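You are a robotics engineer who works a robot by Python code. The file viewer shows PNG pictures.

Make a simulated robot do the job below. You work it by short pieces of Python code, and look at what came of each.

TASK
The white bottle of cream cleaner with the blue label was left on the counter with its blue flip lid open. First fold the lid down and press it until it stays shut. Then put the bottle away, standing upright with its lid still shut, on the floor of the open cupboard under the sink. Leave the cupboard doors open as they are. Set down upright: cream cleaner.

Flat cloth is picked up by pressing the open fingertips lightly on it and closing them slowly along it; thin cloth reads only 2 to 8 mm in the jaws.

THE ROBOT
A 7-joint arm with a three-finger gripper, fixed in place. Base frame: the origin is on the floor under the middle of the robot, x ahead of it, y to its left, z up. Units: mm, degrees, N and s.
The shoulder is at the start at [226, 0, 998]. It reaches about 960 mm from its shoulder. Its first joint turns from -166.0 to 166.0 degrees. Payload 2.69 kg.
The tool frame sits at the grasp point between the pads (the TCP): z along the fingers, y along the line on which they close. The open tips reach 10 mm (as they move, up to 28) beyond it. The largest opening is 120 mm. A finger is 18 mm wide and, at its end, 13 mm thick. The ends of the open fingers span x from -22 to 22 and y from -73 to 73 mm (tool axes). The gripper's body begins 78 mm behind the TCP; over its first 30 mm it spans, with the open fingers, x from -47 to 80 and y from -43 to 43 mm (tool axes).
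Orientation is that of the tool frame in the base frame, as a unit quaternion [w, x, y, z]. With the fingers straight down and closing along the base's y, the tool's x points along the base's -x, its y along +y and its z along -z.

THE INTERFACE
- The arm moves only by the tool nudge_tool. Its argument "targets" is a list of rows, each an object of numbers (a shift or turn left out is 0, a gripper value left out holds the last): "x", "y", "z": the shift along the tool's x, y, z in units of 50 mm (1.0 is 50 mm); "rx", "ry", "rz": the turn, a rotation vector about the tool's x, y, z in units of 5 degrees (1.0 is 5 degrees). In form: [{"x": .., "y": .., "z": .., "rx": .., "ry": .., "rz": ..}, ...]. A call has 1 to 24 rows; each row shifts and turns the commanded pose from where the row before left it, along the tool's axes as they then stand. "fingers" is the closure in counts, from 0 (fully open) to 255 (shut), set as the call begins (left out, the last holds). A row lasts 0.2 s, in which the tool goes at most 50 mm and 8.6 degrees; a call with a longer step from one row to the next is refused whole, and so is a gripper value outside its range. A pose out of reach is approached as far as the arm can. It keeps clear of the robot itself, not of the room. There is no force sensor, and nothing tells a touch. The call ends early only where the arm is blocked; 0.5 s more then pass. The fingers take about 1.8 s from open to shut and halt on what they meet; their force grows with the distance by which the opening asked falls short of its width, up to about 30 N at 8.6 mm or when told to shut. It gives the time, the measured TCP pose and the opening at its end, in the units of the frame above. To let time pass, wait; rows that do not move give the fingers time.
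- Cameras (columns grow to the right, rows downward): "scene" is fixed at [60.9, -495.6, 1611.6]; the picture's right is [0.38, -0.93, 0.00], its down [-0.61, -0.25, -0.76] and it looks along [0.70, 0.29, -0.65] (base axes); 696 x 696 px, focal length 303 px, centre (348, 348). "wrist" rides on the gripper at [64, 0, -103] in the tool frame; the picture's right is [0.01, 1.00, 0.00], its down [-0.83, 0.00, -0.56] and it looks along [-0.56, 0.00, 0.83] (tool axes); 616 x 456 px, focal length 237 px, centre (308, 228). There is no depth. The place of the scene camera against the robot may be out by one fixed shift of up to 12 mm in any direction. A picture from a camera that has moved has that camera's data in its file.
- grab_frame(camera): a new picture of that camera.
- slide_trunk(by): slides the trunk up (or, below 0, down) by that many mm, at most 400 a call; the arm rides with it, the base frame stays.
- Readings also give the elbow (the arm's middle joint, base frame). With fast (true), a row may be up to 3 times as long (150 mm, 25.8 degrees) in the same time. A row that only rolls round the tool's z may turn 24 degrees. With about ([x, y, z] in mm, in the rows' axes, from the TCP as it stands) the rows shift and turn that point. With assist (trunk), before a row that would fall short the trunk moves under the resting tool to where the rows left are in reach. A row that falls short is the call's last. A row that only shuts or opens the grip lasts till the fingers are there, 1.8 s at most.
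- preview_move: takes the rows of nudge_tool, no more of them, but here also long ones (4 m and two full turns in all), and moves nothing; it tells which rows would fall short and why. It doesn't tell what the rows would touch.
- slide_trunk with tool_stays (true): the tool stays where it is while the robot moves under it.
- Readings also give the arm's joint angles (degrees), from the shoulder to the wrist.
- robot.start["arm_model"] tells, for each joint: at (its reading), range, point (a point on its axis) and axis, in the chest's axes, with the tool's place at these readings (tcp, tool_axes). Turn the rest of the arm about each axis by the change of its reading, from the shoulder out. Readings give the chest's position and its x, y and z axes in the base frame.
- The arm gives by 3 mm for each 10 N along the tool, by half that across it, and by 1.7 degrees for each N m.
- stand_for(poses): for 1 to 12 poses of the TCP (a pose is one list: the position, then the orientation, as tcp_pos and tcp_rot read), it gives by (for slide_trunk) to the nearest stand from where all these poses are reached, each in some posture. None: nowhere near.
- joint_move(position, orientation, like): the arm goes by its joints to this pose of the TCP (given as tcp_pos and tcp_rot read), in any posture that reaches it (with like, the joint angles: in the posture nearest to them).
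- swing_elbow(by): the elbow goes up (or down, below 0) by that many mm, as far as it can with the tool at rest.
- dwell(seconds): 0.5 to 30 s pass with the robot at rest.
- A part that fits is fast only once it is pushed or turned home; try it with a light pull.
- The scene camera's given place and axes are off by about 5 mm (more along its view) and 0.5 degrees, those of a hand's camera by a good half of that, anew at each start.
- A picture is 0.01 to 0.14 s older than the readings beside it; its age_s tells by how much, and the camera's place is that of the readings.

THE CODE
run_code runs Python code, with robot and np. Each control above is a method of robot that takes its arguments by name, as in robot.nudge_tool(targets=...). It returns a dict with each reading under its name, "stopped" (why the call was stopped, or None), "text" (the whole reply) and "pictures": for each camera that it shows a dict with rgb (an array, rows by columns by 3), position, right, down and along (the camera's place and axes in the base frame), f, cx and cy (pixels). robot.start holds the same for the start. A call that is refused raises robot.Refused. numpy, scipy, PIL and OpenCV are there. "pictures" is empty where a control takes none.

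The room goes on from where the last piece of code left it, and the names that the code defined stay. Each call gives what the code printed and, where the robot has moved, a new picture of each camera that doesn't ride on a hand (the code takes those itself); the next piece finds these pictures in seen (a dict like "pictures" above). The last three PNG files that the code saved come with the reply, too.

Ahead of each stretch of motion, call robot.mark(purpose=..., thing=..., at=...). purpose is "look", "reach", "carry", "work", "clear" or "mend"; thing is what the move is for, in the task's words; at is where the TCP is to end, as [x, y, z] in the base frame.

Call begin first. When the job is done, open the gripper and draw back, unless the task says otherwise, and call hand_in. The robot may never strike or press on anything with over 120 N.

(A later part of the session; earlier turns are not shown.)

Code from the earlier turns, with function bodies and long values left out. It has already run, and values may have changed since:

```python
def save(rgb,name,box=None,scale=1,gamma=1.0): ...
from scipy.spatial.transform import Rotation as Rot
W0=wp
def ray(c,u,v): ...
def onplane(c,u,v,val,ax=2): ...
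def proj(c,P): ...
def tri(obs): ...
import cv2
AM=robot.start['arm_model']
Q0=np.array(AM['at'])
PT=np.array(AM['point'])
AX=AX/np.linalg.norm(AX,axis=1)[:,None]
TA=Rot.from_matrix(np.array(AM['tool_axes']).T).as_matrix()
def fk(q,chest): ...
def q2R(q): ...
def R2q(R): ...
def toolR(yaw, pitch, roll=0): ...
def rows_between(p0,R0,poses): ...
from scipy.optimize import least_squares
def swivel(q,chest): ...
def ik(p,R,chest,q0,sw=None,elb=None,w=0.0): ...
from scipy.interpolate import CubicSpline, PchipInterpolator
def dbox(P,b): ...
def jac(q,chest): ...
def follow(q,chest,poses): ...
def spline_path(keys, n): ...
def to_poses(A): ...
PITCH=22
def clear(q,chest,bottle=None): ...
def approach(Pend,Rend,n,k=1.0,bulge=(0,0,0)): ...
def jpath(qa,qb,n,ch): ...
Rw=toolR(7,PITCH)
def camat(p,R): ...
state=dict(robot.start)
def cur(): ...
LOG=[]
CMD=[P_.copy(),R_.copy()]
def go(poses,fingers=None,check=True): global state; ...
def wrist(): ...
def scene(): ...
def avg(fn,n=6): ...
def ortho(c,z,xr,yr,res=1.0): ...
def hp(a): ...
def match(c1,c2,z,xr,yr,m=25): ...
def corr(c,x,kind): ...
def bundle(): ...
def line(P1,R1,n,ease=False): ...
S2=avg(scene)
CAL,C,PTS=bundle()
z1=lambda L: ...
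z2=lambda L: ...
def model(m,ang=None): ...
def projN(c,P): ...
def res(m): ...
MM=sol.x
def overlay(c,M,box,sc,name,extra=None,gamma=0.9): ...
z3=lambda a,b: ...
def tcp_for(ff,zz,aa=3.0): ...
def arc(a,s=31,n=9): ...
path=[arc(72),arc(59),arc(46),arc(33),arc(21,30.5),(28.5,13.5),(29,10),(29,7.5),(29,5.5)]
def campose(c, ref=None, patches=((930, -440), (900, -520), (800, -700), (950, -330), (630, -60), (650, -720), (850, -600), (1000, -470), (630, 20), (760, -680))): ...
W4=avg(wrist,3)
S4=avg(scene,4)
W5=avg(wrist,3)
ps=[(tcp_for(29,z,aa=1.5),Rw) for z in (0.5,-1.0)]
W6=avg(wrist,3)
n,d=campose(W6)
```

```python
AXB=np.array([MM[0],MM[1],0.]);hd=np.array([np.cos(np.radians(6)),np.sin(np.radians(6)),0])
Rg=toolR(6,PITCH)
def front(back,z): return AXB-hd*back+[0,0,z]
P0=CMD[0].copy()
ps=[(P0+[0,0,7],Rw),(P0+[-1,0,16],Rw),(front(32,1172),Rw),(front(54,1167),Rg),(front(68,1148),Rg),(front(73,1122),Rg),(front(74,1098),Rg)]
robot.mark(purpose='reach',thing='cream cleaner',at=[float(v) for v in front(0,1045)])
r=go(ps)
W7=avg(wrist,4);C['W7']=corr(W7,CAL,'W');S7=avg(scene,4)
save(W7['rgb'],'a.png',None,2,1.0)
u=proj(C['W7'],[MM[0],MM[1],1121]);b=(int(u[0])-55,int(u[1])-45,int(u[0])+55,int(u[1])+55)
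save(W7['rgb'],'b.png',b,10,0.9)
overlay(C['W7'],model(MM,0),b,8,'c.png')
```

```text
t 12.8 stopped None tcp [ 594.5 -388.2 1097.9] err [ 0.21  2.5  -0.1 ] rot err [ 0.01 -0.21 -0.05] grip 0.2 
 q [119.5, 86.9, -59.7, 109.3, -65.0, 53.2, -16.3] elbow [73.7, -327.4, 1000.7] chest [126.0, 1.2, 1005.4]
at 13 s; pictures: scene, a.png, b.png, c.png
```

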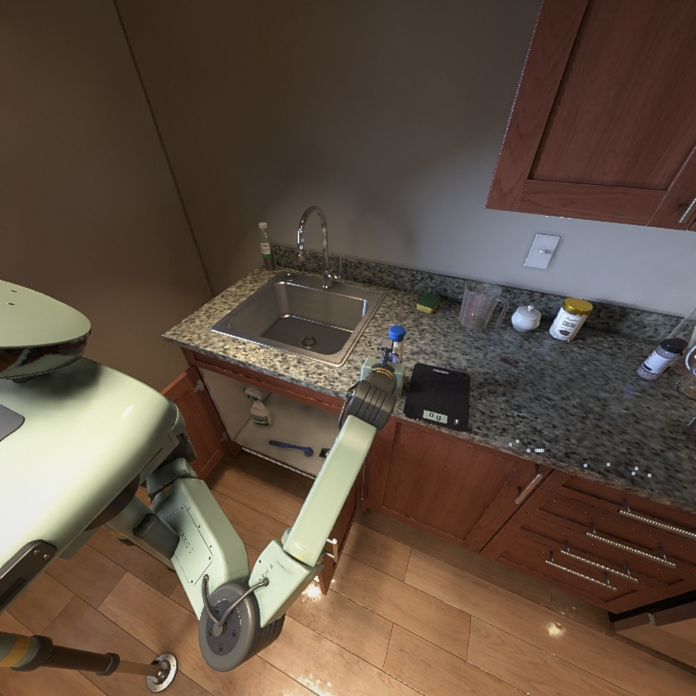

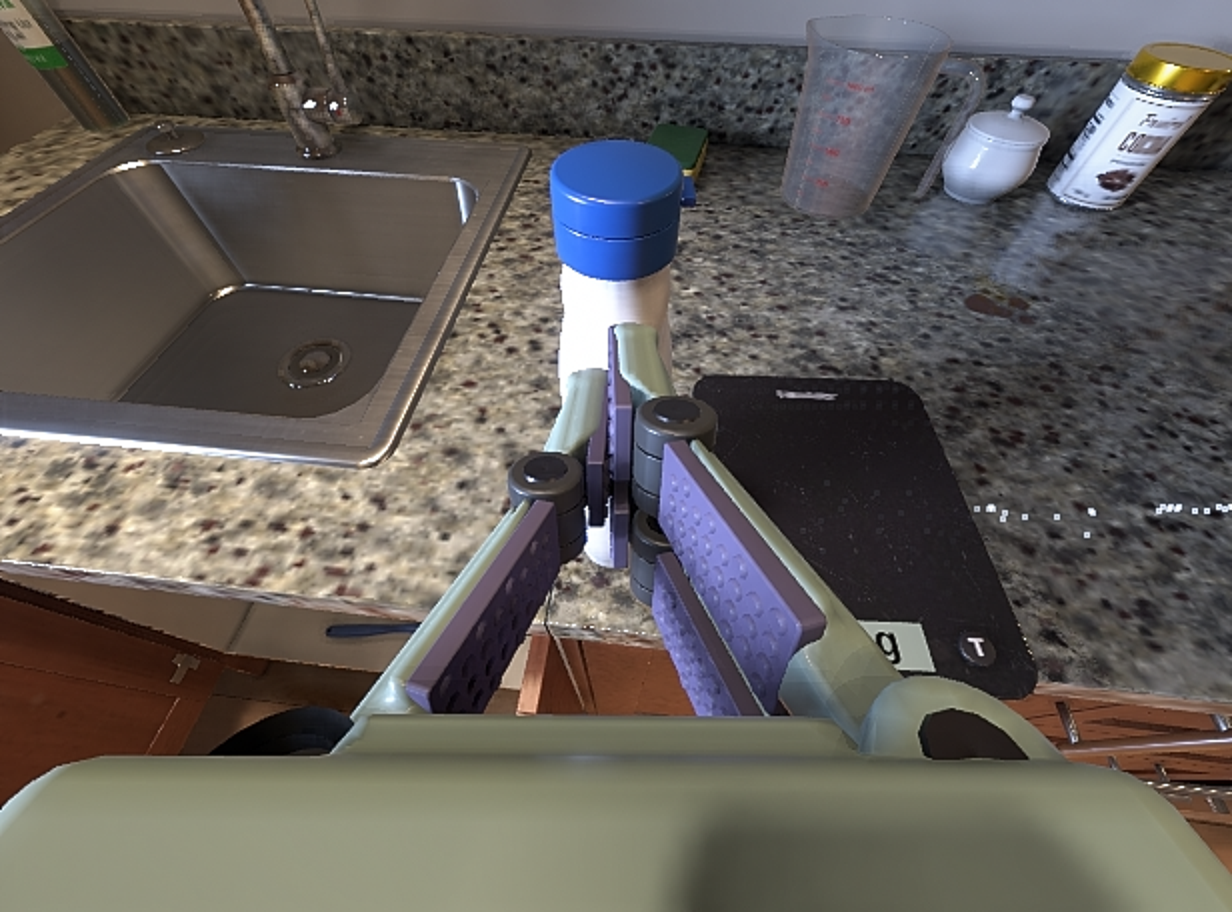

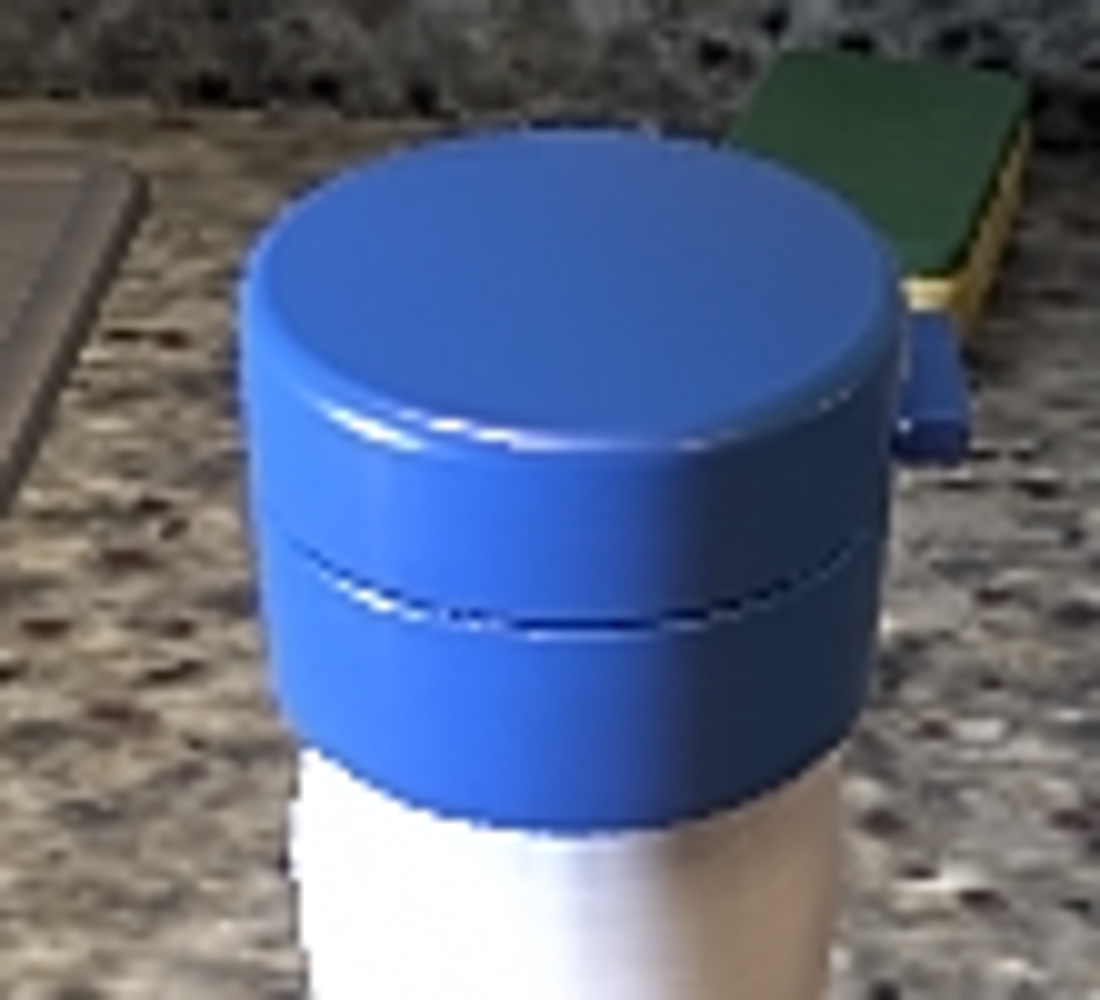

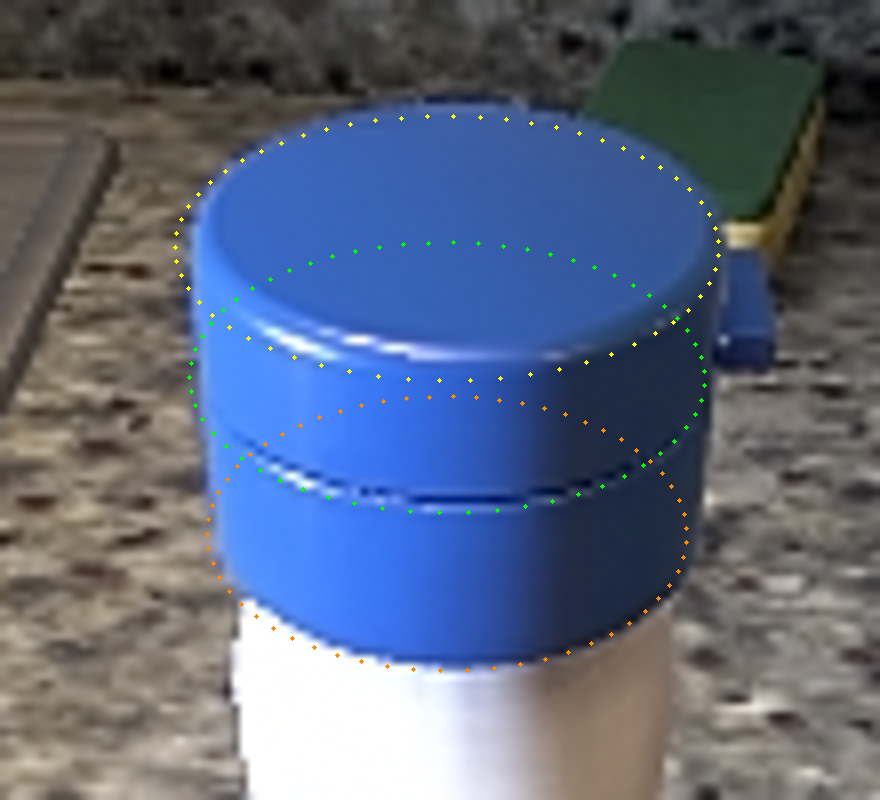

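```python
for q0,ps_,q1,ch in LOG:
    qs=follow(q0,ch,ps_);print('sw0 %.1f real %.1f minnorm %.1f'%(swivel(q0,ch),swivel(q1,ch),swivel(qs[-1],ch)),len(ps_),q1-qs[-1])
def body(cx,cy,az,a,b,z,n=2.5):
    t=np.linspace(0,2*np.pi,73);c,s_=np.cos(t),np.sin(t)
    X=a*np.sign(c)*abs(c)**(2/n);Y=b*np.sign(s_)*abs(s_)**(2/n);A=np.radians(az)
    return np.stack([cx+X*np.cos(A)-Y*np.sin(A),cy+X*np.sin(A)+Y*np.cos(A),np.full_like(X,z)],-1)
B=np.vstack([body(MM[0],MM[1],6,40,22,z) for z in (917,1000,1040)])
overlay(corr(S2,CAL,'S'),None,(365,310,425,405),10,'a.png',B)
C['W4']=corr(W4,CAL,'W')
overlay(C['W4'],None,(260,230,360,360),7,'b.png',B,1.5)
overlay(C['W1'],None,(380,210,540,340),7,'c.png',B,1.5)
print(onplane(C['W0'],78/8,200+268/8,MM[1]+17,1),onplane(C['W0'],365/8,200+555/8,MM[1]+17,1))
```

```text
sw0 -95.6 real -75.0 minnorm -84.7 20 [-5.17 -6.62  3.77  0.27 -9.01  6.67  6.6 ]
sw0 -75.0 real -80.5 minnorm -80.8 4 [-0.17 -0.34 -0.04  0.17 -0.4  -0.02  0.22]
sw0 -80.5 real -76.4 minnorm -76.6 7 [-0.29 -0.12  0.06 -0.1  -0.19  0.01  0.03]
sw0 -76.4 real -73.7 minnorm -73.9 9 [-0.08 -0.31  0.04  0.25 -0.26 -0.18  0.07]
sw0 -73.7 real -73.6 minnorm -73.8 2 [-0.02 -0.08  0.22  0.09  0.02 -0.32  0.04]
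sw0 -73.6 real -73.5 minnorm -73.7 2 [ 0.11 -0.15  0.36  0.45 -0.14 -0.78  0.27]
sw0 -73.5 real -68.7 minnorm -70.1 7 [-0.35 -1.12  0.87  0.6  -1.44  0.56  1.  ]
[ 629.23 -365.96  946.79] [ 699.99 -365.96  941.42]
at 13 s; pictures: a.png, b.png, c.png
```

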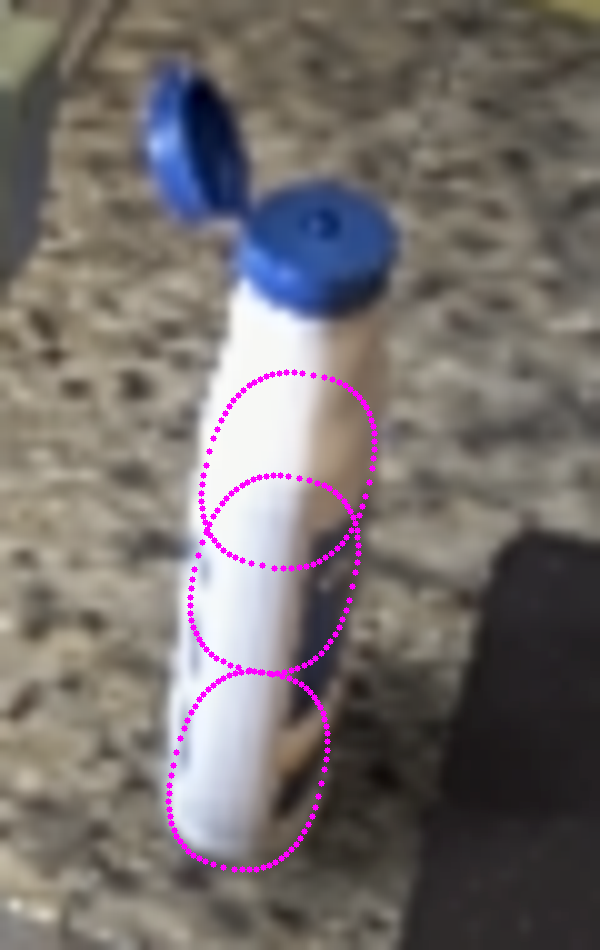

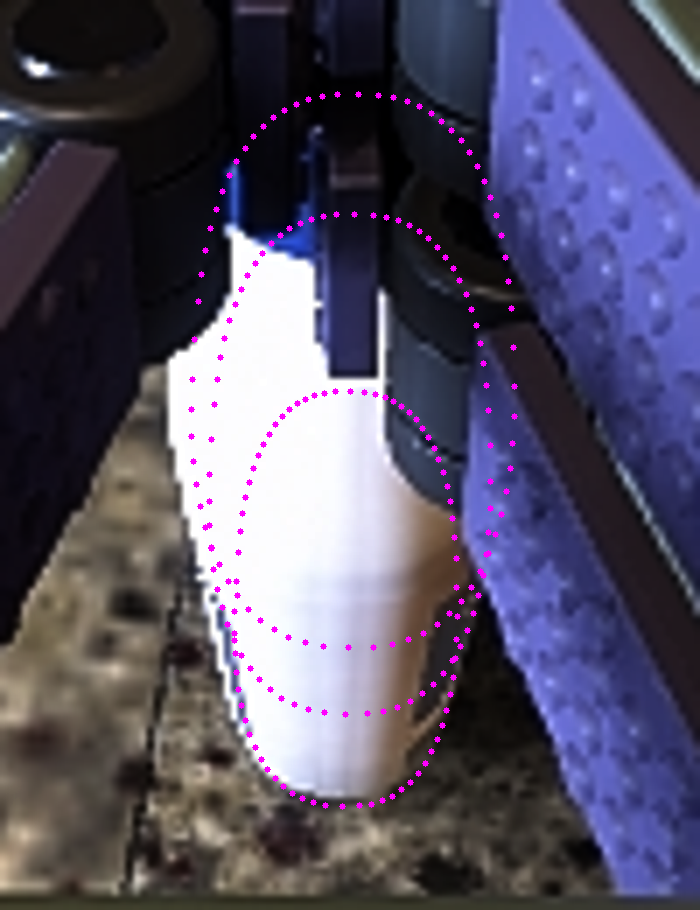

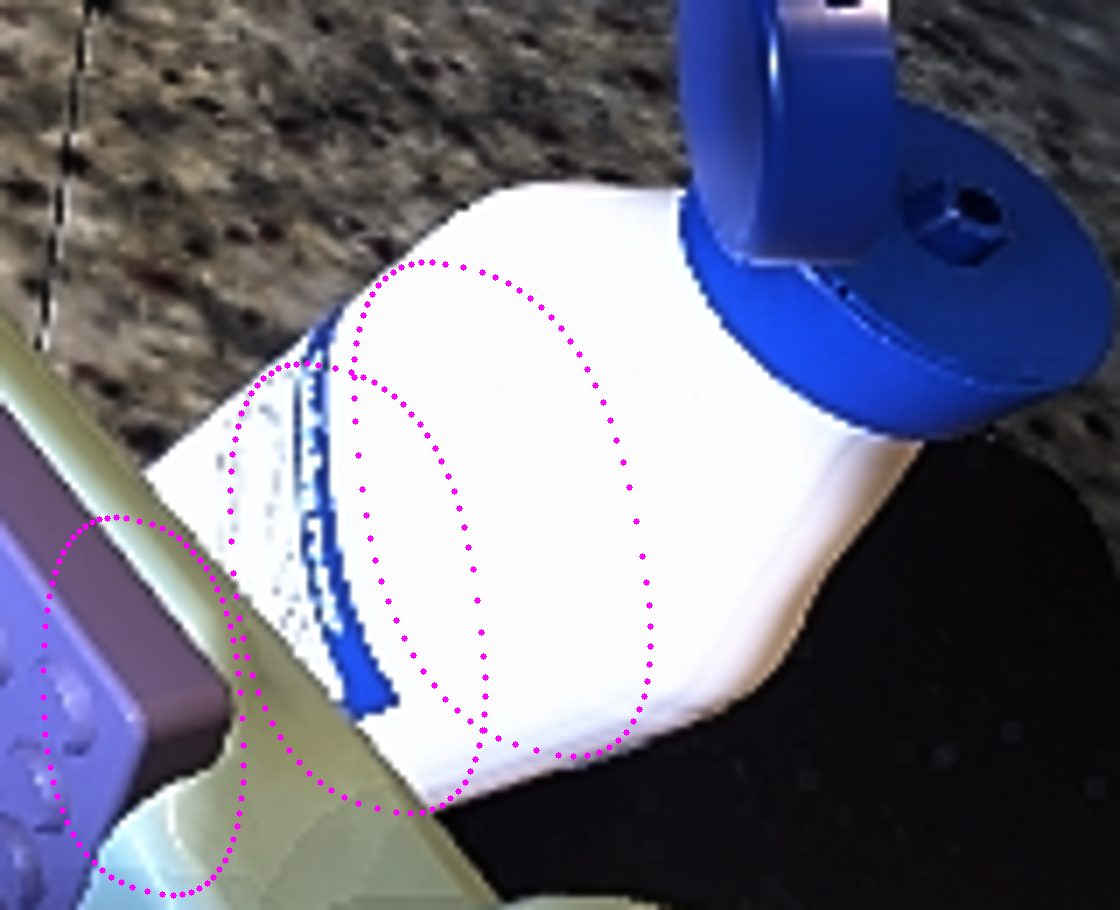

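```python
S7c=corr(S7,CAL,'S')
save(S7['rgb'],'a.png',(190,355,380,500),6,0.7)
o=ortho(S7c,175,(560,1150),(-350,460),1.0)[::-1,::-1].copy()
o2=ortho(C['W0'],175,(560,1150),(-350,460),1.0)[::-1,::-1].copy()
for im in (o,o2):
    for x in range(600,1150,100): cv2.line(im,(0,1149-x),(809,1149-x),(255,255,0),1);cv2.putText(im,str(x),(2,1147-x),0,0.45,(255,255,0),1)
    for y in range(-300,460,100): cv2.line(im,(459-y,0),(459-y,589),(255,255,0),1);cv2.putText(im,str(y),(461-y,14),0,0.45,(255,255,0),1)
save(np.vstack([o,o2]),'b.png',None,1,0.7)
save(W7['rgb'],'c.png',(60,280,300,370),5,0.7)
```

```text
at 13 s; pictures: a.png, b.png, c.png
```

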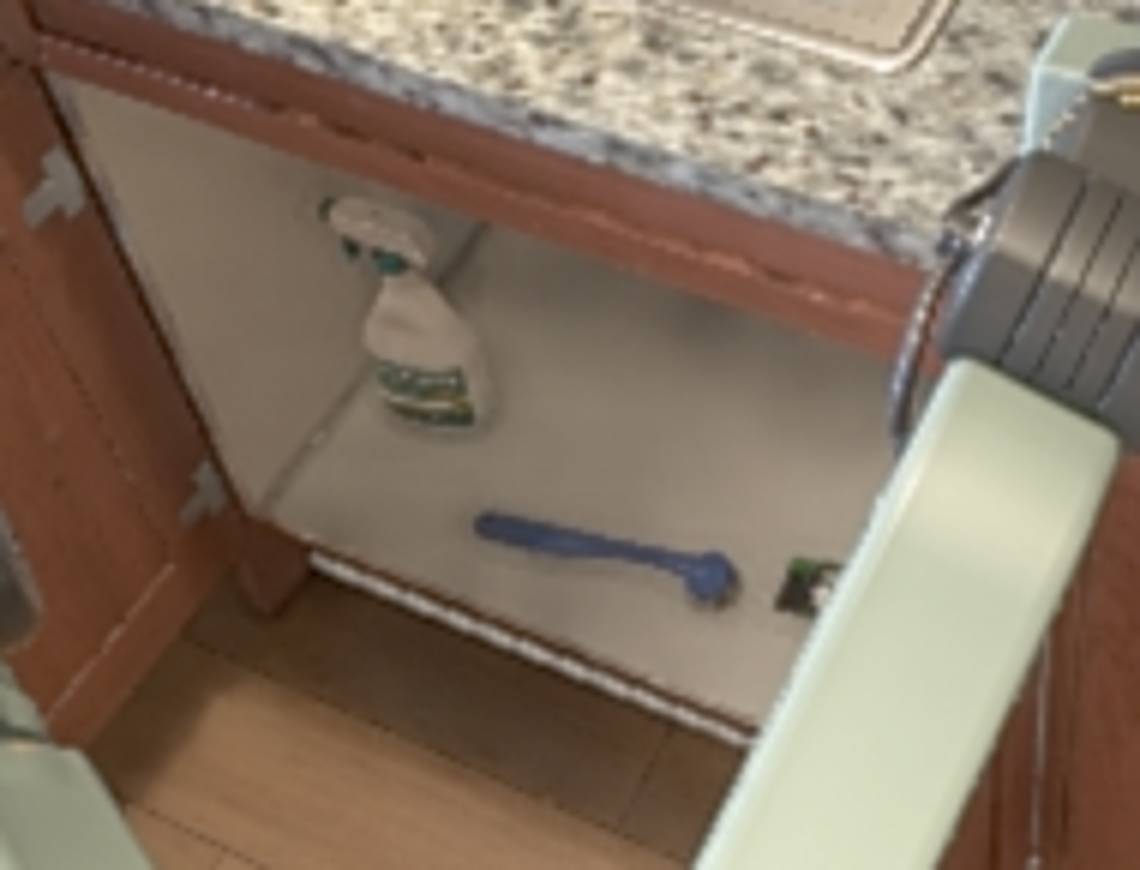

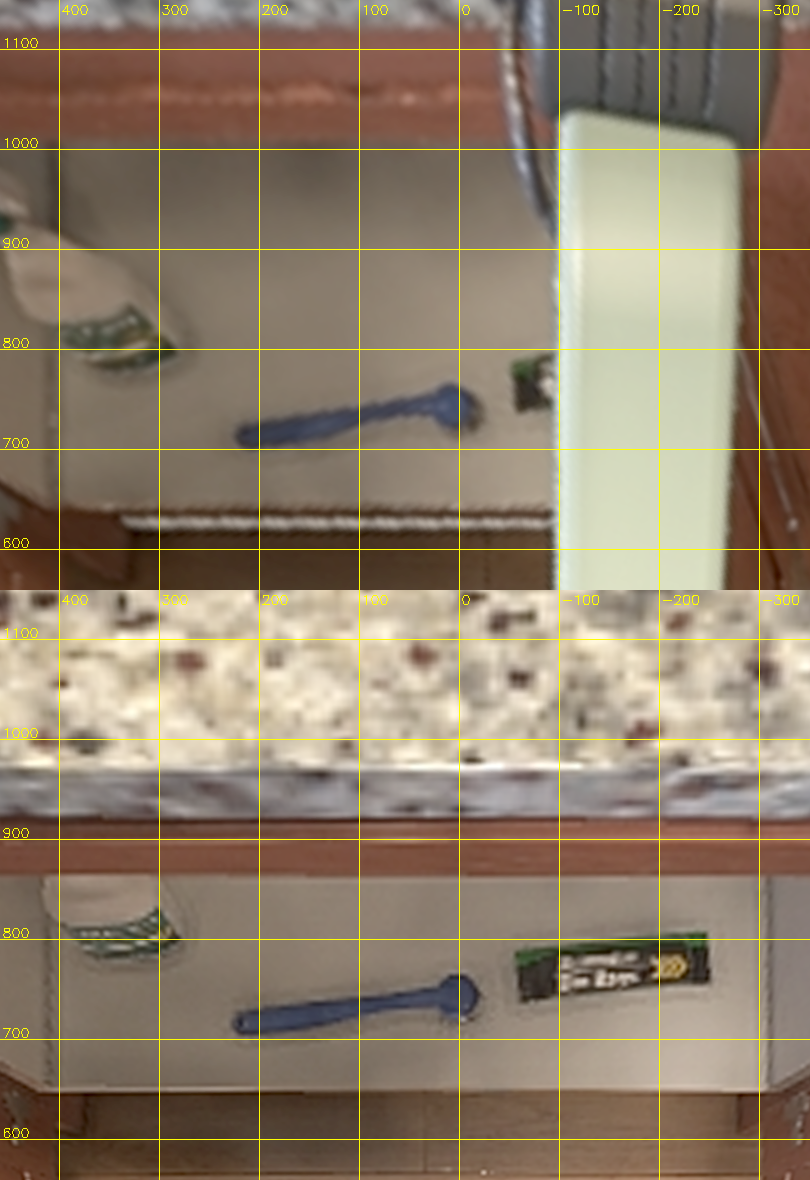

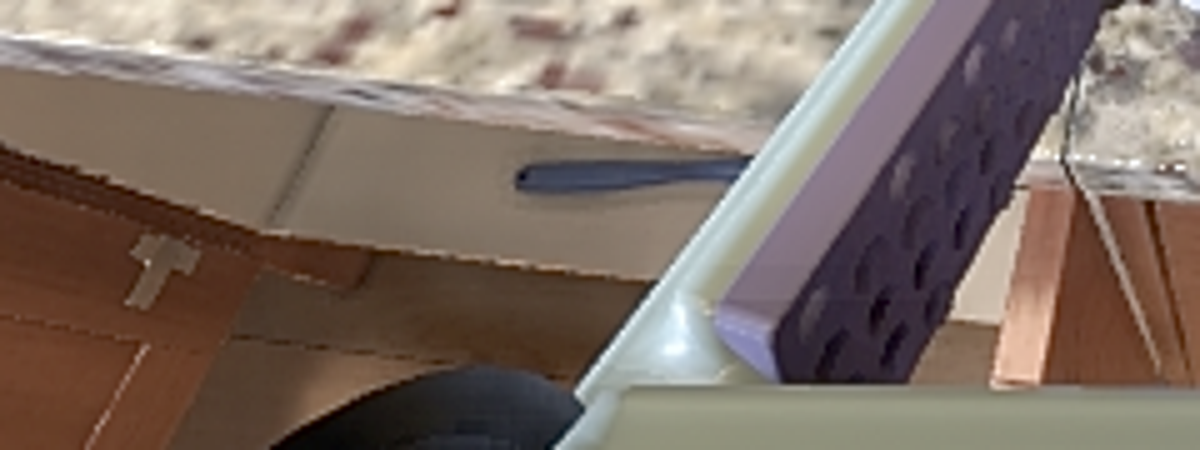

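```python
import time
KX=np.array([[[0,-a[2],a[1]],[a[2],0,-a[0]],[-a[1],a[0],0]] for a in AX]);KK=KX@KX;I3=np.eye(3);TCPM=np.array(AM['tcp'])
def fk(q,chest):
    d=np.radians(q-Q0);Rs=I3+np.sin(d)[:,None,None]*KX+(1-np.cos(d))[:,None,None]*KK
    R=I3;t=np.zeros(3);pts=np.empty((7,3));axs=np.empty((7,3))
    for i in range(7):
        pts[i]=R@PT[i]+t;axs[i]=R@AX[i];R=R@Rs[i];t=pts[i]-R@PT[i]
    return R@TCPM+t+chest,R@TA,pts+chest,axs
def toolRf(yaw,pitch):
    cy,sy,cp,sp=np.cos(np.radians(yaw)),np.sin(np.radians(yaw)),np.cos(np.radians(pitch)),np.sin(np.radians(pitch))
    return np.array([[cy*sp,sy,cy*cp],[sy*sp,-cy,sy*cp],[cp,0,-sp]])
assert np.allclose(toolRf(20,22),toolR(20,22))
def step(q,ch,P,Rt,n=3):
    for it in range(n):
        p,R,pts,axs=fk(q,ch);d=(p-pts)/1000
        J=np.array([axs[:,1]*d[:,2]-axs[:,2]*d[:,1],axs[:,2]*d[:,0]-axs[:,0]*d[:,2],axs[:,0]*d[:,1]-axs[:,1]*d[:,0],axs[:,0],axs[:,1],axs[:,2]])
        E=Rt@R.T;e=np.r_[(P-p)/1000,0.5*(E[2,1]-E[1,2]),0.5*(E[0,2]-E[2,0]),0.5*(E[1,0]-E[0,1])]
        q=q+np.degrees(J.T@np.linalg.solve(J@J.T+1e-5*np.eye(6),e))*(0.6 if it==0 else 1)
    return q
BOX={'counter':([590,-2000,880],[1250,455,917]),'apron':([610,-2000,735],[1250,450,900]),'doorR':([255,-328,120],[640,-302,745]),'doorL':([255,405,120],[640,430,745]),
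     'rightcab':([610,-2000,0],[1250,-305,900]),'leftwall':([630,405,0],[1250,460,900]),'cfloor':([635,-300,0],[1250,410,175]),'brush':([700,-250,170],[800,230,215]),'spray':([775,270,170],[870,400,430]),
     'legR':([75,-180,0],[155,-105,800]),'legL':([70,110,0],[150,195,800])}
BN=list(BOX);LO=np.array([BOX[k][0] for k in BN]);HI=np.array([BOX[k][1] for k in BN]);T6=np.linspace(0,1,6)[:,None]
PN=['upper']*6+['elbow']+['fore']*6+['wrist']+['hand']*6+['cam'];RAD=np.array([50]*6+[70]+[50]*6+[60]+[55]*6+[28.])
GH=120
def clr(q,ch):
    p,R,pts,axs=fk(q,ch);S,E,W=pts[1],pts[3],pts[5]
    P=np.vstack([S+T6*(E-S),E,E+T6*(W-E),W,W+T6*(p-R[:,2]*90-W),p+R@[64,0,-108]])
    D=np.linalg.norm(np.maximum(0,np.maximum(LO-P[:,None],P[:,None]-HI)),axis=-1)-RAD[:,None]
    g=np.maximum(0,np.maximum(LO[:,:2]-p[:2],p[:2]-HI[:,:2]));gh=np.maximum(0,np.linalg.norm(g,axis=1)-42);gv=np.maximum(0,np.maximum(LO[:,2]-(p[2]+217-GH),p[2]-GH-HI[:,2]))
    Db=np.hypot(gh,gv)
    body=np.linalg.norm(np.maximum(0,np.maximum(ch+[-400,-170,50]-P[6:],P[6:]-(ch+[180,170,400]))),axis=-1)-RAD[6:]
    return D,Db,body.min(),E
CH=np.array(state['chest position']);PG=front(0,1035)
qG=follow(np.array(state['joint angles']),CH,[(front(70,1060),Rg),(front(35,1040),Rg),(PG,Rg)])[-1];print(qG,swivel(qG,CH))
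def keys_of(x):
    A=[[*PG,6],[PG[0]-3,PG[1]+3,1072,6]]+[list(k) for k in x[:16].reshape(4,4)]
    a=np.array(A[-1])+[0,0,-x[16],0]
    Bk=[list(a),list(x[17:21]),[830,120,375,x[21]],[830,120,295,x[21]]]
    return np.array(A),np.array(Bk)
def sp4(K,n):
    d=np.linalg.norm(np.diff(K,axis=0)*[1,1,1,4],axis=1)+1e-3;s=np.r_[0,np.cumsum(d)]
    return PchipInterpolator(s,K)(np.linspace(0,s[-1],n+1)[1:]),s[-1]
def cost(x,show=False):
    A,Bk=keys_of(x);q=qG.copy();c=0
    for leg,(K,n,ch) in enumerate(((A,26,CH),(None,2,None),(Bk,10,CH-[0,0,x[16]]))):
        if K is None: items=[(None,CH-[0,0,x[16]*f]) for f in (0.5,1)]
        else:
            pts_,L=sp4(K,n);c+=L;items=[(a,ch) for a in pts_]
        for i,(a,ch_) in enumerate(items):
            if a is not None:
                qn=step(q,ch_,a[:3],toolRf(a[3],PITCH));c+=np.linalg.norm(qn-q)*0.5;q=qn
            D,Db,bd,E=clr(q,ch_)
            if leg==2 and i>=n-2: Db[6]=99;Db[7]=99
            pen=np.maximum(0,55-D.min())**2+np.maximum(0,36-Db.min())**2+max(0,60-bd)**2
            pen+=25*(max(0,q[3]-139)**2+max(0,abs(q[5])-103)**2+max(0,q[1]-100)**2+max(0,abs(q[0])-145)**2+max(0,abs(q[2])-130)**2+max(0,abs(q[4])-148)**2+max(0,35-q[3])**2+max(0,12-q[5])**2)
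            c+=pen*0.5
            if show:
                k=np.unravel_index(D.argmin(),D.shape);print(leg,None if a is None else a.round(0),q.round(0),E.round(0),round(D.min()),PN[k[0]],BN[k[1]],'| bottle',round(Db.min()),BN[Db.argmin()],'| body',round(bd))
    return c+abs(x[16])+max(0,100-x[16])**2
def cem(x0,sig,iters=28,pop=60,seed=0,tmax=40):
    rng=np.random.default_rng(seed);m=np.array(x0,float);Cv=np.diag(np.array(sig,float)**2);best=(cost(m),m.copy());t0=time.time()
    for it in range(iters):
        X=rng.multivariate_normal(m,Cv,pop);F=np.array([cost(x) for x in X]);o=np.argsort(F)[:pop//4]
        if F[o[0]]<best[0]:best=(F[o[0]],X[o[0]].copy())
        w=np.log(len(o)+.5)-np.log(np.arange(1,len(o)+1));w/=w.sum();Y=X[o]-m;Cv=0.75*Cv+0.25*(Y.T*w)@Y;m=w@X[o]
        if time.time()-t0>tmax:break
    return best
x0=np.array([620,-100,1080,40, 520,240,1050,80, 510,270,780,70, 540,230,560,50, 150, 680,150,380,25, 10.])
t0=time.time();print(cost(x0,True),time.time()-t0)
```

```text
[112.17  85.28 -68.65 108.15 -74.02  44.93 -13.86] -73.23113065540613
0 [ 664. -378. 1073.    6.] [112.  88. -65. 107. -72.  47. -12.] [ 123. -345. 1010.] 135 hand counter | bottle 36 counter | body 112
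0 [ 659. -357. 1075.    8.] [112.  88. -64. 110. -70.  48. -12.] [ 118. -344. 1009.] 138 hand counter | bottle 38 counter | body 111
0 [ 653. -320. 1077.   13.] [113.  87. -63. 113. -68.  49. -13.] [ 117. -344. 1005.] 140 hand counter | bottle 40 counter | body 112
0 [ 646. -271. 1079.   19.] [112.  86. -62. 117. -65.  50. -14.] [ 119. -344.  999.] 142 hand counter | bottle 42 counter | body 114
0 [ 639. -217. 1079.   25.] [111.  85. -60. 122. -62.  51. -15.] [ 126. -346.  994.] 143 hand counter | bottle 42 counter | body 107
0 [ 631. -162. 1080.   32.] [109.  85. -59. 126. -60.  52. -15.] [ 139. -350.  991.] 144 hand counter | bottle 43 counter | body 90
0 [ 622. -112. 1080.   38.] [106.  85. -58. 129. -57.  51. -15.] [ 154. -353.  991.] 144 hand counter | bottle 43 counter | body 74
0 [ 613.  -68. 1080.   44.] [104.  85. -57. 132. -56.  51. -14.] [ 170. -356.  993.] 145 hand counter | bottle 43 counter | body 61
0 [ 600.  -18. 1079.   50.] [100.  86. -57. 135. -55.  49. -13.] [ 192. -359.  996.] 145 hand counter | bottle 42 counter | body 48
0 [ 585.   35. 1076.   57.] [ 95.  87. -57. 138. -54.  47. -12.] [ 221. -360. 1004.] 145 hand counter | bottle 39 counter | body 38
0 [ 569.   88. 1073.   63.] [ 90.  89. -57. 141. -54.  44. -11.] [ 256. -359. 1015.] 144 hand counter | bottle 36 counter | body 38
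0 [ 554.  137. 1070.   69.] [ 84.  91. -58. 142. -54.  41.  -9.] [ 295. -353. 1031.] 143 hand counter | bottle 33 counter | body 43
0 [ 540.  180. 1065.   74.] [ 78.  94. -60. 143. -56.  37.  -7.] [ 331. -342. 1048.] 141 hand counter | bottle 29 counter | body 48
0 [ 529.  214. 1059.   78.] [ 73.  97. -62. 143. -57.  33.  -6.] [ 361. -329. 1064.] 138 hand counter | bottle 29 counter | body 57
0 [ 521.  236. 1053.   80.] [ 70.  99. -64. 144. -59.  30.  -4.] [ 377. -319. 1078.] 134 hand counter | bottle 31 counter | body 64
0 [ 518.  246. 1040.   80.] [ 69. 101. -66. 145. -63.  26.  -2.] [ 380. -315. 1090.] 124 hand counter | bottle 30 counter | body 64
0 [ 516.  254. 1005.   79.] [ 70. 107. -74. 148. -70.  16.   3.] [ 376. -308. 1118.] 97 hand counter | bottle 32 counter | body 59
0 [513. 260. 954.  77.] [ 68. 132. -91. 151. -71. -14.   2.] [ 360. -232. 1247.] 62 hand counter | bottle 33 counter | body 14
0 [512. 265. 895.  75.] [  50.  138. -114.  153.  -58.  -32.  -16.] [ 413. -171. 1263.] 46 hand counter | bottle 36 counter | body 37
0 [510. 269. 835.  73.] [  36.  129. -131.  152.  -49.  -41.  -32.] [ 479. -150. 1216.] 50 hand counter | bottle 38 counter | body 103
0 [510. 270. 782.  70.] [  29.  119. -141.  150.  -47.  -48.  -42.] [ 523. -139. 1156.] 71 hand counter | bottle 38 counter | body 129
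0 [511. 268. 736.  67.] [  26.  110. -146.  146.  -47.  -54.  -48.] [ 548. -134. 1100.] 66 fore counter | bottle 57 apron | body 154
0 [516. 263. 691.  64.] [  25.  101. -151.  141.  -47.  -59.  -51.] [ 560. -132. 1047.] 40 fore counter | bottle 52 apron | body 179
0 [522. 254. 647.  60.] [  24.   94. -154.  136.  -48.  -62.  -53.] [ 562. -133.  997.] 15 fore counter | bottle 46 apron | body 192
0 [531. 243. 603.  55.] [  25.   87. -157.  130.  -49.  -66.  -53.] [ 557. -135.  952.] -22 elbow counter | bottle 51 apron | body 201
0 [540. 230. 560.  50.] [  25.   80. -158.  124.  -50.  -68.  -52.] [ 547. -137.  911.] -27 elbow counter | bottle 83 apron | body 210
1 None [  25.   80. -158.  124.  -50.  -68.  -52.] [ 547. -137.  836.] -8 elbow counter | bottle 133 doorL | body 210
1 None [  25.   80. -158.  124.  -50.  -68.  -52.] [ 547. -137.  761.] -7 elbow apron | bottle 127 cfloor | body 210
2 [569. 207. 401.  44.] [  28.   79. -158.  121.  -48.  -70.  -51.] [ 539. -150.  756.] 1 elbow apron | bottle 108 cfloor | body 207
2 [599. 187. 392.  38.] [  30.   79. -157.  119.  -45.  -71.  -49.] [ 534. -159.  753.] 6 elbow apron | bottle 82 brush | body 204
2 [632. 169. 386.  32.] [  31.   78. -155.  116.  -42.  -70.  -48.] [ 530. -164.  750.] 10 elbow apron | bottle 57 brush | body 202
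2 [666. 155. 381.  27.] [  32.   78. -153.  112.  -38.  -70.  -47.] [ 529. -166.  749.] 11 elbow apron | bottle 46 brush | body 202
2 [705. 143. 379.  22.] [  31.   78. -150.  108.  -34.  -68.  -46.] [ 530. -164.  749.] 10 elbow apron | bottle 44 brush | body 203
2 [757. 133. 378.  17.] [  30.   78. -146.  102.  -28.  -65.  -45.] [ 534. -155.  749.] 6 elbow apron | bottle 43 brush | body 207
2 [805. 124. 377.  12.] [  28.   77. -143.   95.  -24.  -62.  -45.] [ 539. -143.  747.] 1 elbow apron | bottle 42 brush | body 212
2 [829. 120. 375.  10.] [  27.   76. -141.   90.  -21.  -60.  -45.] [ 542. -135.  744.] -2 elbow apron | bottle 40 brush | body 216
2 [830. 120. 352.  10.] [  26.   73. -142.   86.  -23.  -60.  -43.] [ 539. -126.  725.] 2 elbow apron | bottle 99 cfloor | body 224
2 [830. 120. 295.  10.] [  23.   66. -143.   74.  -27.  -57.  -39.] [ 526. -102.  682.] 29 elbow apron | bottle 99 cfloor | body 244
1560090.9797346808 0.08030557632446289
at 13 s; pictures: none, as the robot has not moved
```

```python
sig=np.array([30,50,15,15]+[20,50,40,15]*3+[50]+[30,40,20,12,8])
starts={'mid':[600,-190,1078,35, 520,60,1020,65, 515,170,780,60, 550,160,560,40, 150, 680,130,380,20, 8.],
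'short':[580,-280,1078,25, 520,-80,1000,55, 520,30,760,50, 560,80,520,30, 150, 680,110,380,15, 5.]}
RES={}
for k,x in starts.items():
    t0=time.time();RES[k]=cem(x,sig,iters=60,pop=48,tmax=45);print(k,cost(np.array(x)),RES[k][0],RES[k][1].round(0),time.time()-t0)
```

```text
mid 478983.51749376237 6942.160094478972 [ 548. -398. 1118.   22.  486.  209. 1104.  110.  482.   51.  762.   88.
  567.  325.  470.   93.   99.  691.  168.  403.  101.   49.] 45.47451567649841
short 1575918.014066952 10542.135072897501 [ 454. -373. 1073.   22.  470.  -72. 1097.  103.  513.   58.  878.   81.
  498.  161.  659.   87.  180.  607.  291.  417.  100.   25.] 45.28768467903137
at 13 s; pictures: none, as the robot has not moved
```

```python
# right door: fit y and top z of its inner top edge, and the free end, from three views
def edge_fit(obs):
    def f(x):
        r=[]
        for c,u,v in obs:
            a=proj(c,[300,x[0],x[1]]);b=proj(c,[620,x[0],x[1]]);d=(b-a)/np.linalg.norm(b-a);r.append(d[0]*(v-a[1])-d[1]*(u-a[0]))
        return r
    s=least_squares(f,[-305,740]);return s.x,s.fun
Sc=C['S']
print(edge_fit([(C['W0'],285/2,355/2),(C['W0'],144/2,0),(Sc,230+1050/8,400+200/8),(Sc,230+705/8,400+945/8),(C['W7'],60+1032/5,280+190/5),(C['W7'],60+992/5,280+382/5)]))
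print('brush end',tri([(C['W0'],200+758/5,100+232/5),(C['W7'],60+525/5,280+177/5),(Sc,230+325/8,400+338/8)]))
print('floor corner L',tri([(C['W0'],200+1000/5,100+155/5),(C['W7'],60+268/5,280+232/5),(Sc,190+255/6,355+515/6)]))
print('free corner',onplane(Sc,130+628/3.5,330+740/3.5,735))
save(W0['rgb'],'a.png',(40,0,240,190),5,0.8)
```

```text
(array([-310.65,  736.89]), array([ 0.51, -0.37,  0.32, -1.02,  0.4 ,  0.15]))
brush end (array([715.95, 219.84, 169.63]), [array([0.05, 0.07]), array([0.3 , 0.32]), array([-0.12, -0.26])])
floor corner L (array([653.31, 419.54, 156.04]), [array([ 0.53, -0.46]), array([0.26, 0.29]), array([ 0.4 , -0.43])])
free corner [ 254.57 -311.65  735.  ]
at 13 s; pictures: a.png
```

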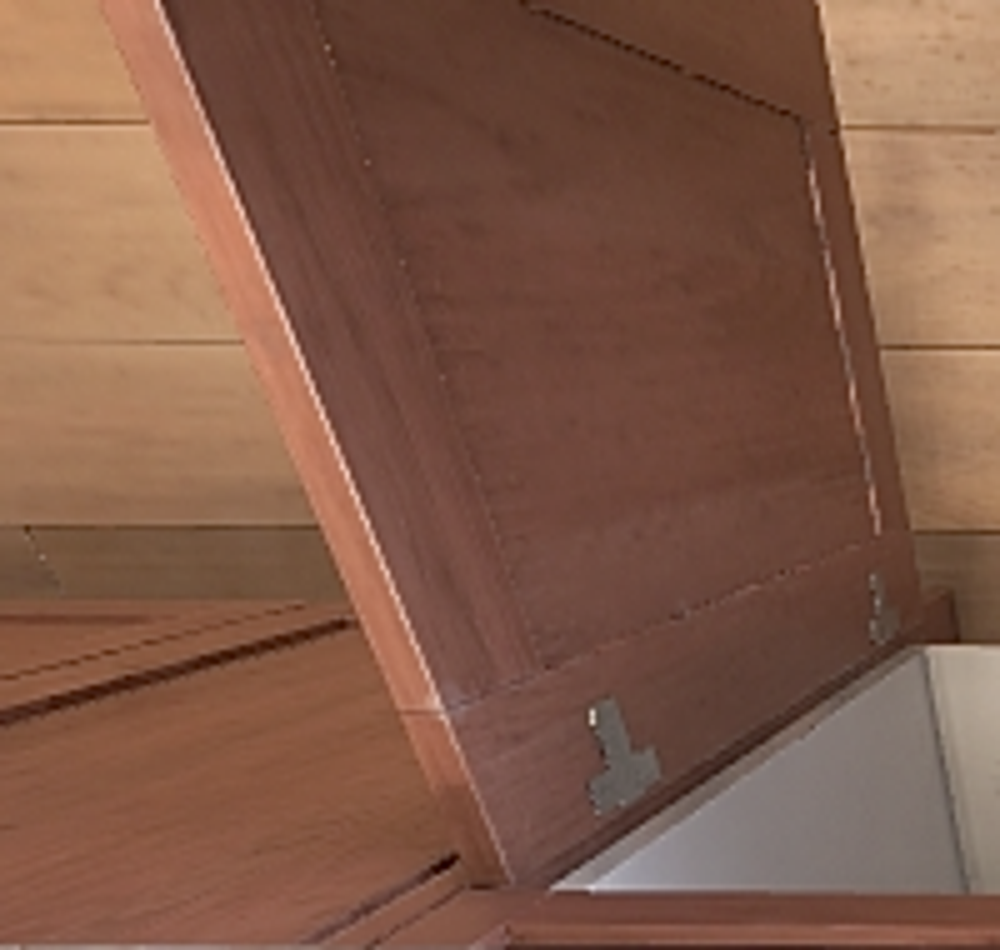

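```python
BOX.update({'doorR':([253,-332,120],[640,-309,739]),'doorL':([255,413,120],[640,435,739]),'cfloor':([645,-300,0],[1250,410,162]),'brush':([700,-250,160],[800,230,205]),'apron':([615,-2000,735],[1250,450,900])})
BN=list(BOX);LO=np.array([BOX[k][0] for k in BN]);HI=np.array([BOX[k][1] for k in BN])
AN=np.linspace(0,2*np.pi,12,endpoint=False);CS,SN=np.cos(AN)[:,None],np.sin(AN)[:,None];T4=np.linspace(0.2,0.85,5)[:,None]
PN=['upper']*5+['elbow']*26+['fore']*5+['wrist']+['hand']*6+['cam'];RAD=np.array([52]*5+[2]*24+[10]*2+[50]*5+[62]+[55]*6+[28.])
def clr(q,ch):
    p,R,pts,axs=fk(q,ch);S,E,W=pts[1],pts[3],pts[5];a=axs[3];e1=(E-S);e1=e1-a*(e1@a);e1/=np.linalg.norm(e1);e2=np.array([a[1]*e1[2]-a[2]*e1[1],a[2]*e1[0]-a[0]*e1[2],a[0]*e1[1]-a[1]*e1[0]])
    ring=E+49*(CS*e1+SN*e2)
    P=np.vstack([S+T4*(E-S),ring+50*a,ring-50*a,E+62*a,E-62*a,E+T4*(W-E),W,W+T6*(p-R[:,2]*90-W),p+R@[64,0,-108]])
    D=np.linalg.norm(np.maximum(0,np.maximum(LO-P[:,None],P[:,None]-HI)),axis=-1)-RAD[:,None]
    g=np.maximum(0,np.maximum(LO[:,:2]-p[:2],p[:2]-HI[:,:2]));gh=np.maximum(0,np.linalg.norm(g,axis=1)-42);gv=np.maximum(0,np.maximum(LO[:,2]-(p[2]+217-GH),p[2]-GH-HI[:,2]))
    body=np.linalg.norm(np.maximum(0,np.maximum(ch+[-400,-170,50]-P[31:],P[31:]-(ch+[180,170,400]))),axis=-1)-RAD[31:]
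    return D,np.hypot(gh,gv),body.min(),E
def swing(q,ch,dz):
    p,R,pts,_=fk(q,ch);zt=pts[3][2]+dz
    for it in range(10):
        pp,RR,pts,axs=fk(q,ch);J=np.vstack([np.cross(axs,pp-pts).T/1000,axs.T]);n=np.linalg.svd(J)[2][-1]
        g=(np.cross(axs[:3],pts[3]-pts[:3])[:,2]@n[:3]);e=zt-pts[3][2]
        if abs(e)<1 or abs(g)<1e-6:break
        q=step(q+np.degrees(np.clip(e/g,-.3,.3))*n,ch,p,R,2)
    return q
CHT=CH+[0,0,29];qnow=np.array(state['joint angles']);QG={}
def qgrasp(pitch):
    k=round(pitch)
    if k not in QG:
        q=qnow.copy()
        for t in np.linspace(0,1,6)[1:]: q=step(q,CH,cur()[0]*(1-t)+PG*t,toolRf(6,22+(k-22)*t))
        QG[k]=q
    return QG[k].copy()
def legs_of(x,use_swing):
    A=np.array([[*(PG+[0,0,29]),6],[x[0],x[1],1072,x[2]],[x[3],x[4],x[5],x[6]]])
    B=np.array([A[-1],x[8:12],x[12:16]])
    a=B[-1]-[0,0,x[16],0]
    Cc=np.array([a,[670,x[17],372,x[18]],[825,120,355,x[19]],[825,120,282,x[19]]])
    return A,B,Cc
def cost(x,show=False):
    A,B,Cc=legs_of(x,USW);pitch=PIT;q=qgrasp(pitch);c=0;ch2=CHT-[0,0,x[16]]
    pa,La=sp4(A,10);pb,Lb=sp4(B,12);pc,Lc=sp4(Cc,8);c=La+Lb+Lc+abs(x[16])+max(0,130-x[16])**2
    items=[('A',a,CHT) for a in pa]+([('swing',x[7]/2,CHT)]*2 if USW else [])+[('B',a,CHT) for a in pb]+[('slide',None,CHT-[0,0,x[16]*f]) for f in (.5,1)]+[('C',a,ch2) for a in pc]
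    for i,(leg,a,ch_) in enumerate(items):
        if leg=='swing': qn=swing(q,ch_,a)
        elif leg=='slide': qn=q
        else: qn=step(q,ch_,a[:3],toolRf(a[3],pitch))
        c+=np.linalg.norm(qn-q)*1.0;q=qn
        D,Db,bd,E=clr(q,ch_)
        if i>=len(items)-2: Db[6]=99;Db[7]=99
        pen=np.maximum(0,42-D.min())**2*3+np.maximum(0,32-Db.min())**2*2+max(0,45-bd)**2
        pen+=16*(max(0,q[3]-141)**2+max(0,abs(q[5])-105)**2+max(0,q[1]-100)**2+max(0,abs(q[0])-145)**2+max(0,abs(q[2])-135)**2+max(0,abs(q[4])-150)**2+max(0,35-q[3])**2+max(0,15-q[5])**2)
        c+=pen*0.5
        if show:
            k=np.unravel_index(D.argmin(),D.shape);print(leg,None if a is None else np.round(a),q.round(0),E.round(0),round(D.min()),PN[k[0]],BN[k[1]],'| bottle',round(Db.min()),BN[Db.argmin()],'| body',round(bd))
    return c
USW=True;PIT=22
x0=np.array([600,-200,38, 520,130,1050,80, -130, 520,220,800,72, 540,200,560,52, 170, 150,28,12.])
sig=np.array([15,20,6, 8,30,15,6, 25, 8,30,30,6, 15,30,25,8, 20, 20,6,5.])
print(cost(x0,True))
```

```text
A [ 649. -336. 1068.   15.] [113.  82. -66. 112. -67.  50. -21.] [ 115. -341. 1001.] 131 hand counter | bottle 31 counter | body 140
A [ 630. -289. 1070.   23.] [113.  80. -63. 115. -61.  55. -26.] [ 113. -339.  987.] 135 hand counter | bottle 33 counter | body 137
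A [ 613. -240. 1072.   32.] [113.  78. -62. 119. -56.  59. -29.] [ 116. -338.  977.] 139 hand counter | bottle 35 counter | body 129
A [ 597. -190. 1072.   39.] [112.  77. -61. 123. -53.  61. -30.] [ 122. -339.  969.] 142 hand counter | bottle 35 counter | body 115
A [ 582. -139. 1071.   47.] [110.  76. -60. 127. -50.  62. -31.] [ 132. -341.  963.] 141 upper legR | bottle 34 counter | body 97
A [ 568.  -88. 1069.   54.] [108.  75. -60. 131. -47.  62. -31.] [ 147. -344.  960.] 141 upper legR | bottle 32 counter | body 78
A [ 555.  -35. 1066.   61.] [104.  75. -60. 135. -46.  61. -30.] [ 169. -348.  961.] 143 hand counter | bottle 29 counter | body 60
A [ 542.   19. 1062.   68.] [ 99.  76. -61. 139. -45.  58. -29.] [ 199. -353.  965.] 141 hand counter | bottle 26 counter | body 48
A [ 530.   74. 1056.   74.] [ 93.  78. -62. 142. -46.  54. -27.] [ 238. -355.  976.] 137 hand counter | bottle 26 counter | body 42
A [ 520.  130. 1050.   80.] [ 85.  81. -64. 144. -49.  48. -25.] [ 287. -353.  992.] 132 hand counter | bottle 31 counter | body 45
swing -65.0 [ 79.  70. -59. 144. -58.  59. -16.] [ 321. -331.  928.] 117 elbow doorR | bottle 31 counter | body 65
swing -65.0 [ 70.  58. -50. 144. -66.  71.  -9.] [ 362. -287.  863.] 58 elbow doorR | bottle 31 counter | body 92
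B [ 520.  153. 1010.   80.] [ 71.  53. -58. 147. -75.  70.  -9.] [ 352. -270.  831.] 43 elbow doorR | bottle 28 counter | body 101
B [520. 174. 969.  79.] [ 73.  47. -68. 150. -84.  70. -11.] [ 336. -249.  798.] 55 elbow doorR | bottle 28 counter | body 111
B [520. 192. 928.  77.] [ 78.  41. -79. 151. -94.  70. -13.] [ 311. -225.  765.] 24 elbow doorR | bottle 28 counter | body 118
B [520. 206. 888.  76.] [  86.   35.  -93.  151. -103.   70.  -18.] [ 276. -202.  739.] 35 hand counter | bottle 28 counter | body 132
B [520. 216. 847.  74.] [  96.   34. -109.  150. -109.   66.  -23.] [ 239. -195.  731.] 23 elbow legR | bottle 28 counter | body 153
B [520. 220. 806.  72.] [ 103.   37. -121.  148. -114.   58.  -27.] [ 210. -204.  737.] -2 elbow legR | bottle 28 counter | body 179
B [521. 220. 765.  70.] [ 107.   41. -131.  145. -117.   51.  -31.] [ 187. -214.  746.] -14 upper legR | bottle 33 counter | body 208
B [523. 219. 724.  67.] [ 110.   43. -138.  141. -119.   43.  -34.] [ 171. -217.  751.] -28 upper legR | bottle 50 apron | body 241
B [526. 218. 683.  64.] [ 113.   43. -144.  136. -122.   36.  -37.] [ 158. -216.  753.] -38 upper legR | bottle 47 apron | body 271
B [530. 214. 642.  60.] [ 115.   43. -149.  131. -124.   30.  -38.] [ 148. -211.  752.] -47 upper legR | bottle 43 apron | body 287
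B [535. 209. 601.  56.] [ 116.   43. -153.  125. -126.   23.  -40.] [ 142. -204.  748.] -52 upper legR | bottle 53 apron | body 298
B [540. 200. 560.  52.] [ 118.   42. -156.  119. -126.   16.  -41.] [ 139. -196.  744.] -52 upper legR | bottle 85 apron | body 309
slide None [ 118.   42. -156.  119. -126.   16.  -41.] [ 139. -196.  659.] -52 upper legR | bottle 166 apron | body 309
slide None [ 118.   42. -156.  119. -126.   16.  -41.] [ 139. -196.  574.] -52 upper legR | bottle 125 cfloor | body 309
C [577. 182. 384.  44.] [ 128.   37. -159.  117. -133.   18.  -37.] [ 121. -155.  555.] -52 upper legR | bottle 100 brush | body 326
C [616. 167. 379.  36.] [ 137.   31. -162.  114. -140.   19.  -33.] [ 119. -113.  538.] -42 upper legR | bottle 68 brush | body 341
C [658. 153. 374.  30.] [ 145.   25. -165.  110. -147.   20.  -29.] [132. -74. 523.] -10 upper legR | bottle 49 brush | body 353
C [707. 141. 369.  24.] [ 153.   18. -168.  104. -155.   21.  -23.] [162. -40. 511.] 2 elbow legR | bottle 44 brush | body 364
C [769. 130. 365.  17.] [ 160.    9. -172.   96. -165.   20.  -15.] [210. -10. 503.] 38 elbow legR | bottle 40 brush | body 371
C [816. 122. 360.  13.] [ 163.    1. -174.   88. -174.   19.   -6.] [252.   5. 504.] 76 elbow legR | bottle 35 brush | body 372
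C [825. 120. 343.  12.] [ 163.   -0. -173.   84. -176.   16.   -5.] [263.   9. 505.] 81 elbow legL | bottle 99 cfloor | body 375
C [825. 120. 282.  12.] [ 165.   -4. -176.   70. -166.    5.  -15.] [282.  13. 507.] 56 hand brush | bottle 99 cfloor | body 387
242791.8257779911
at 13 s; pictures: none, as the robot has not moved
```

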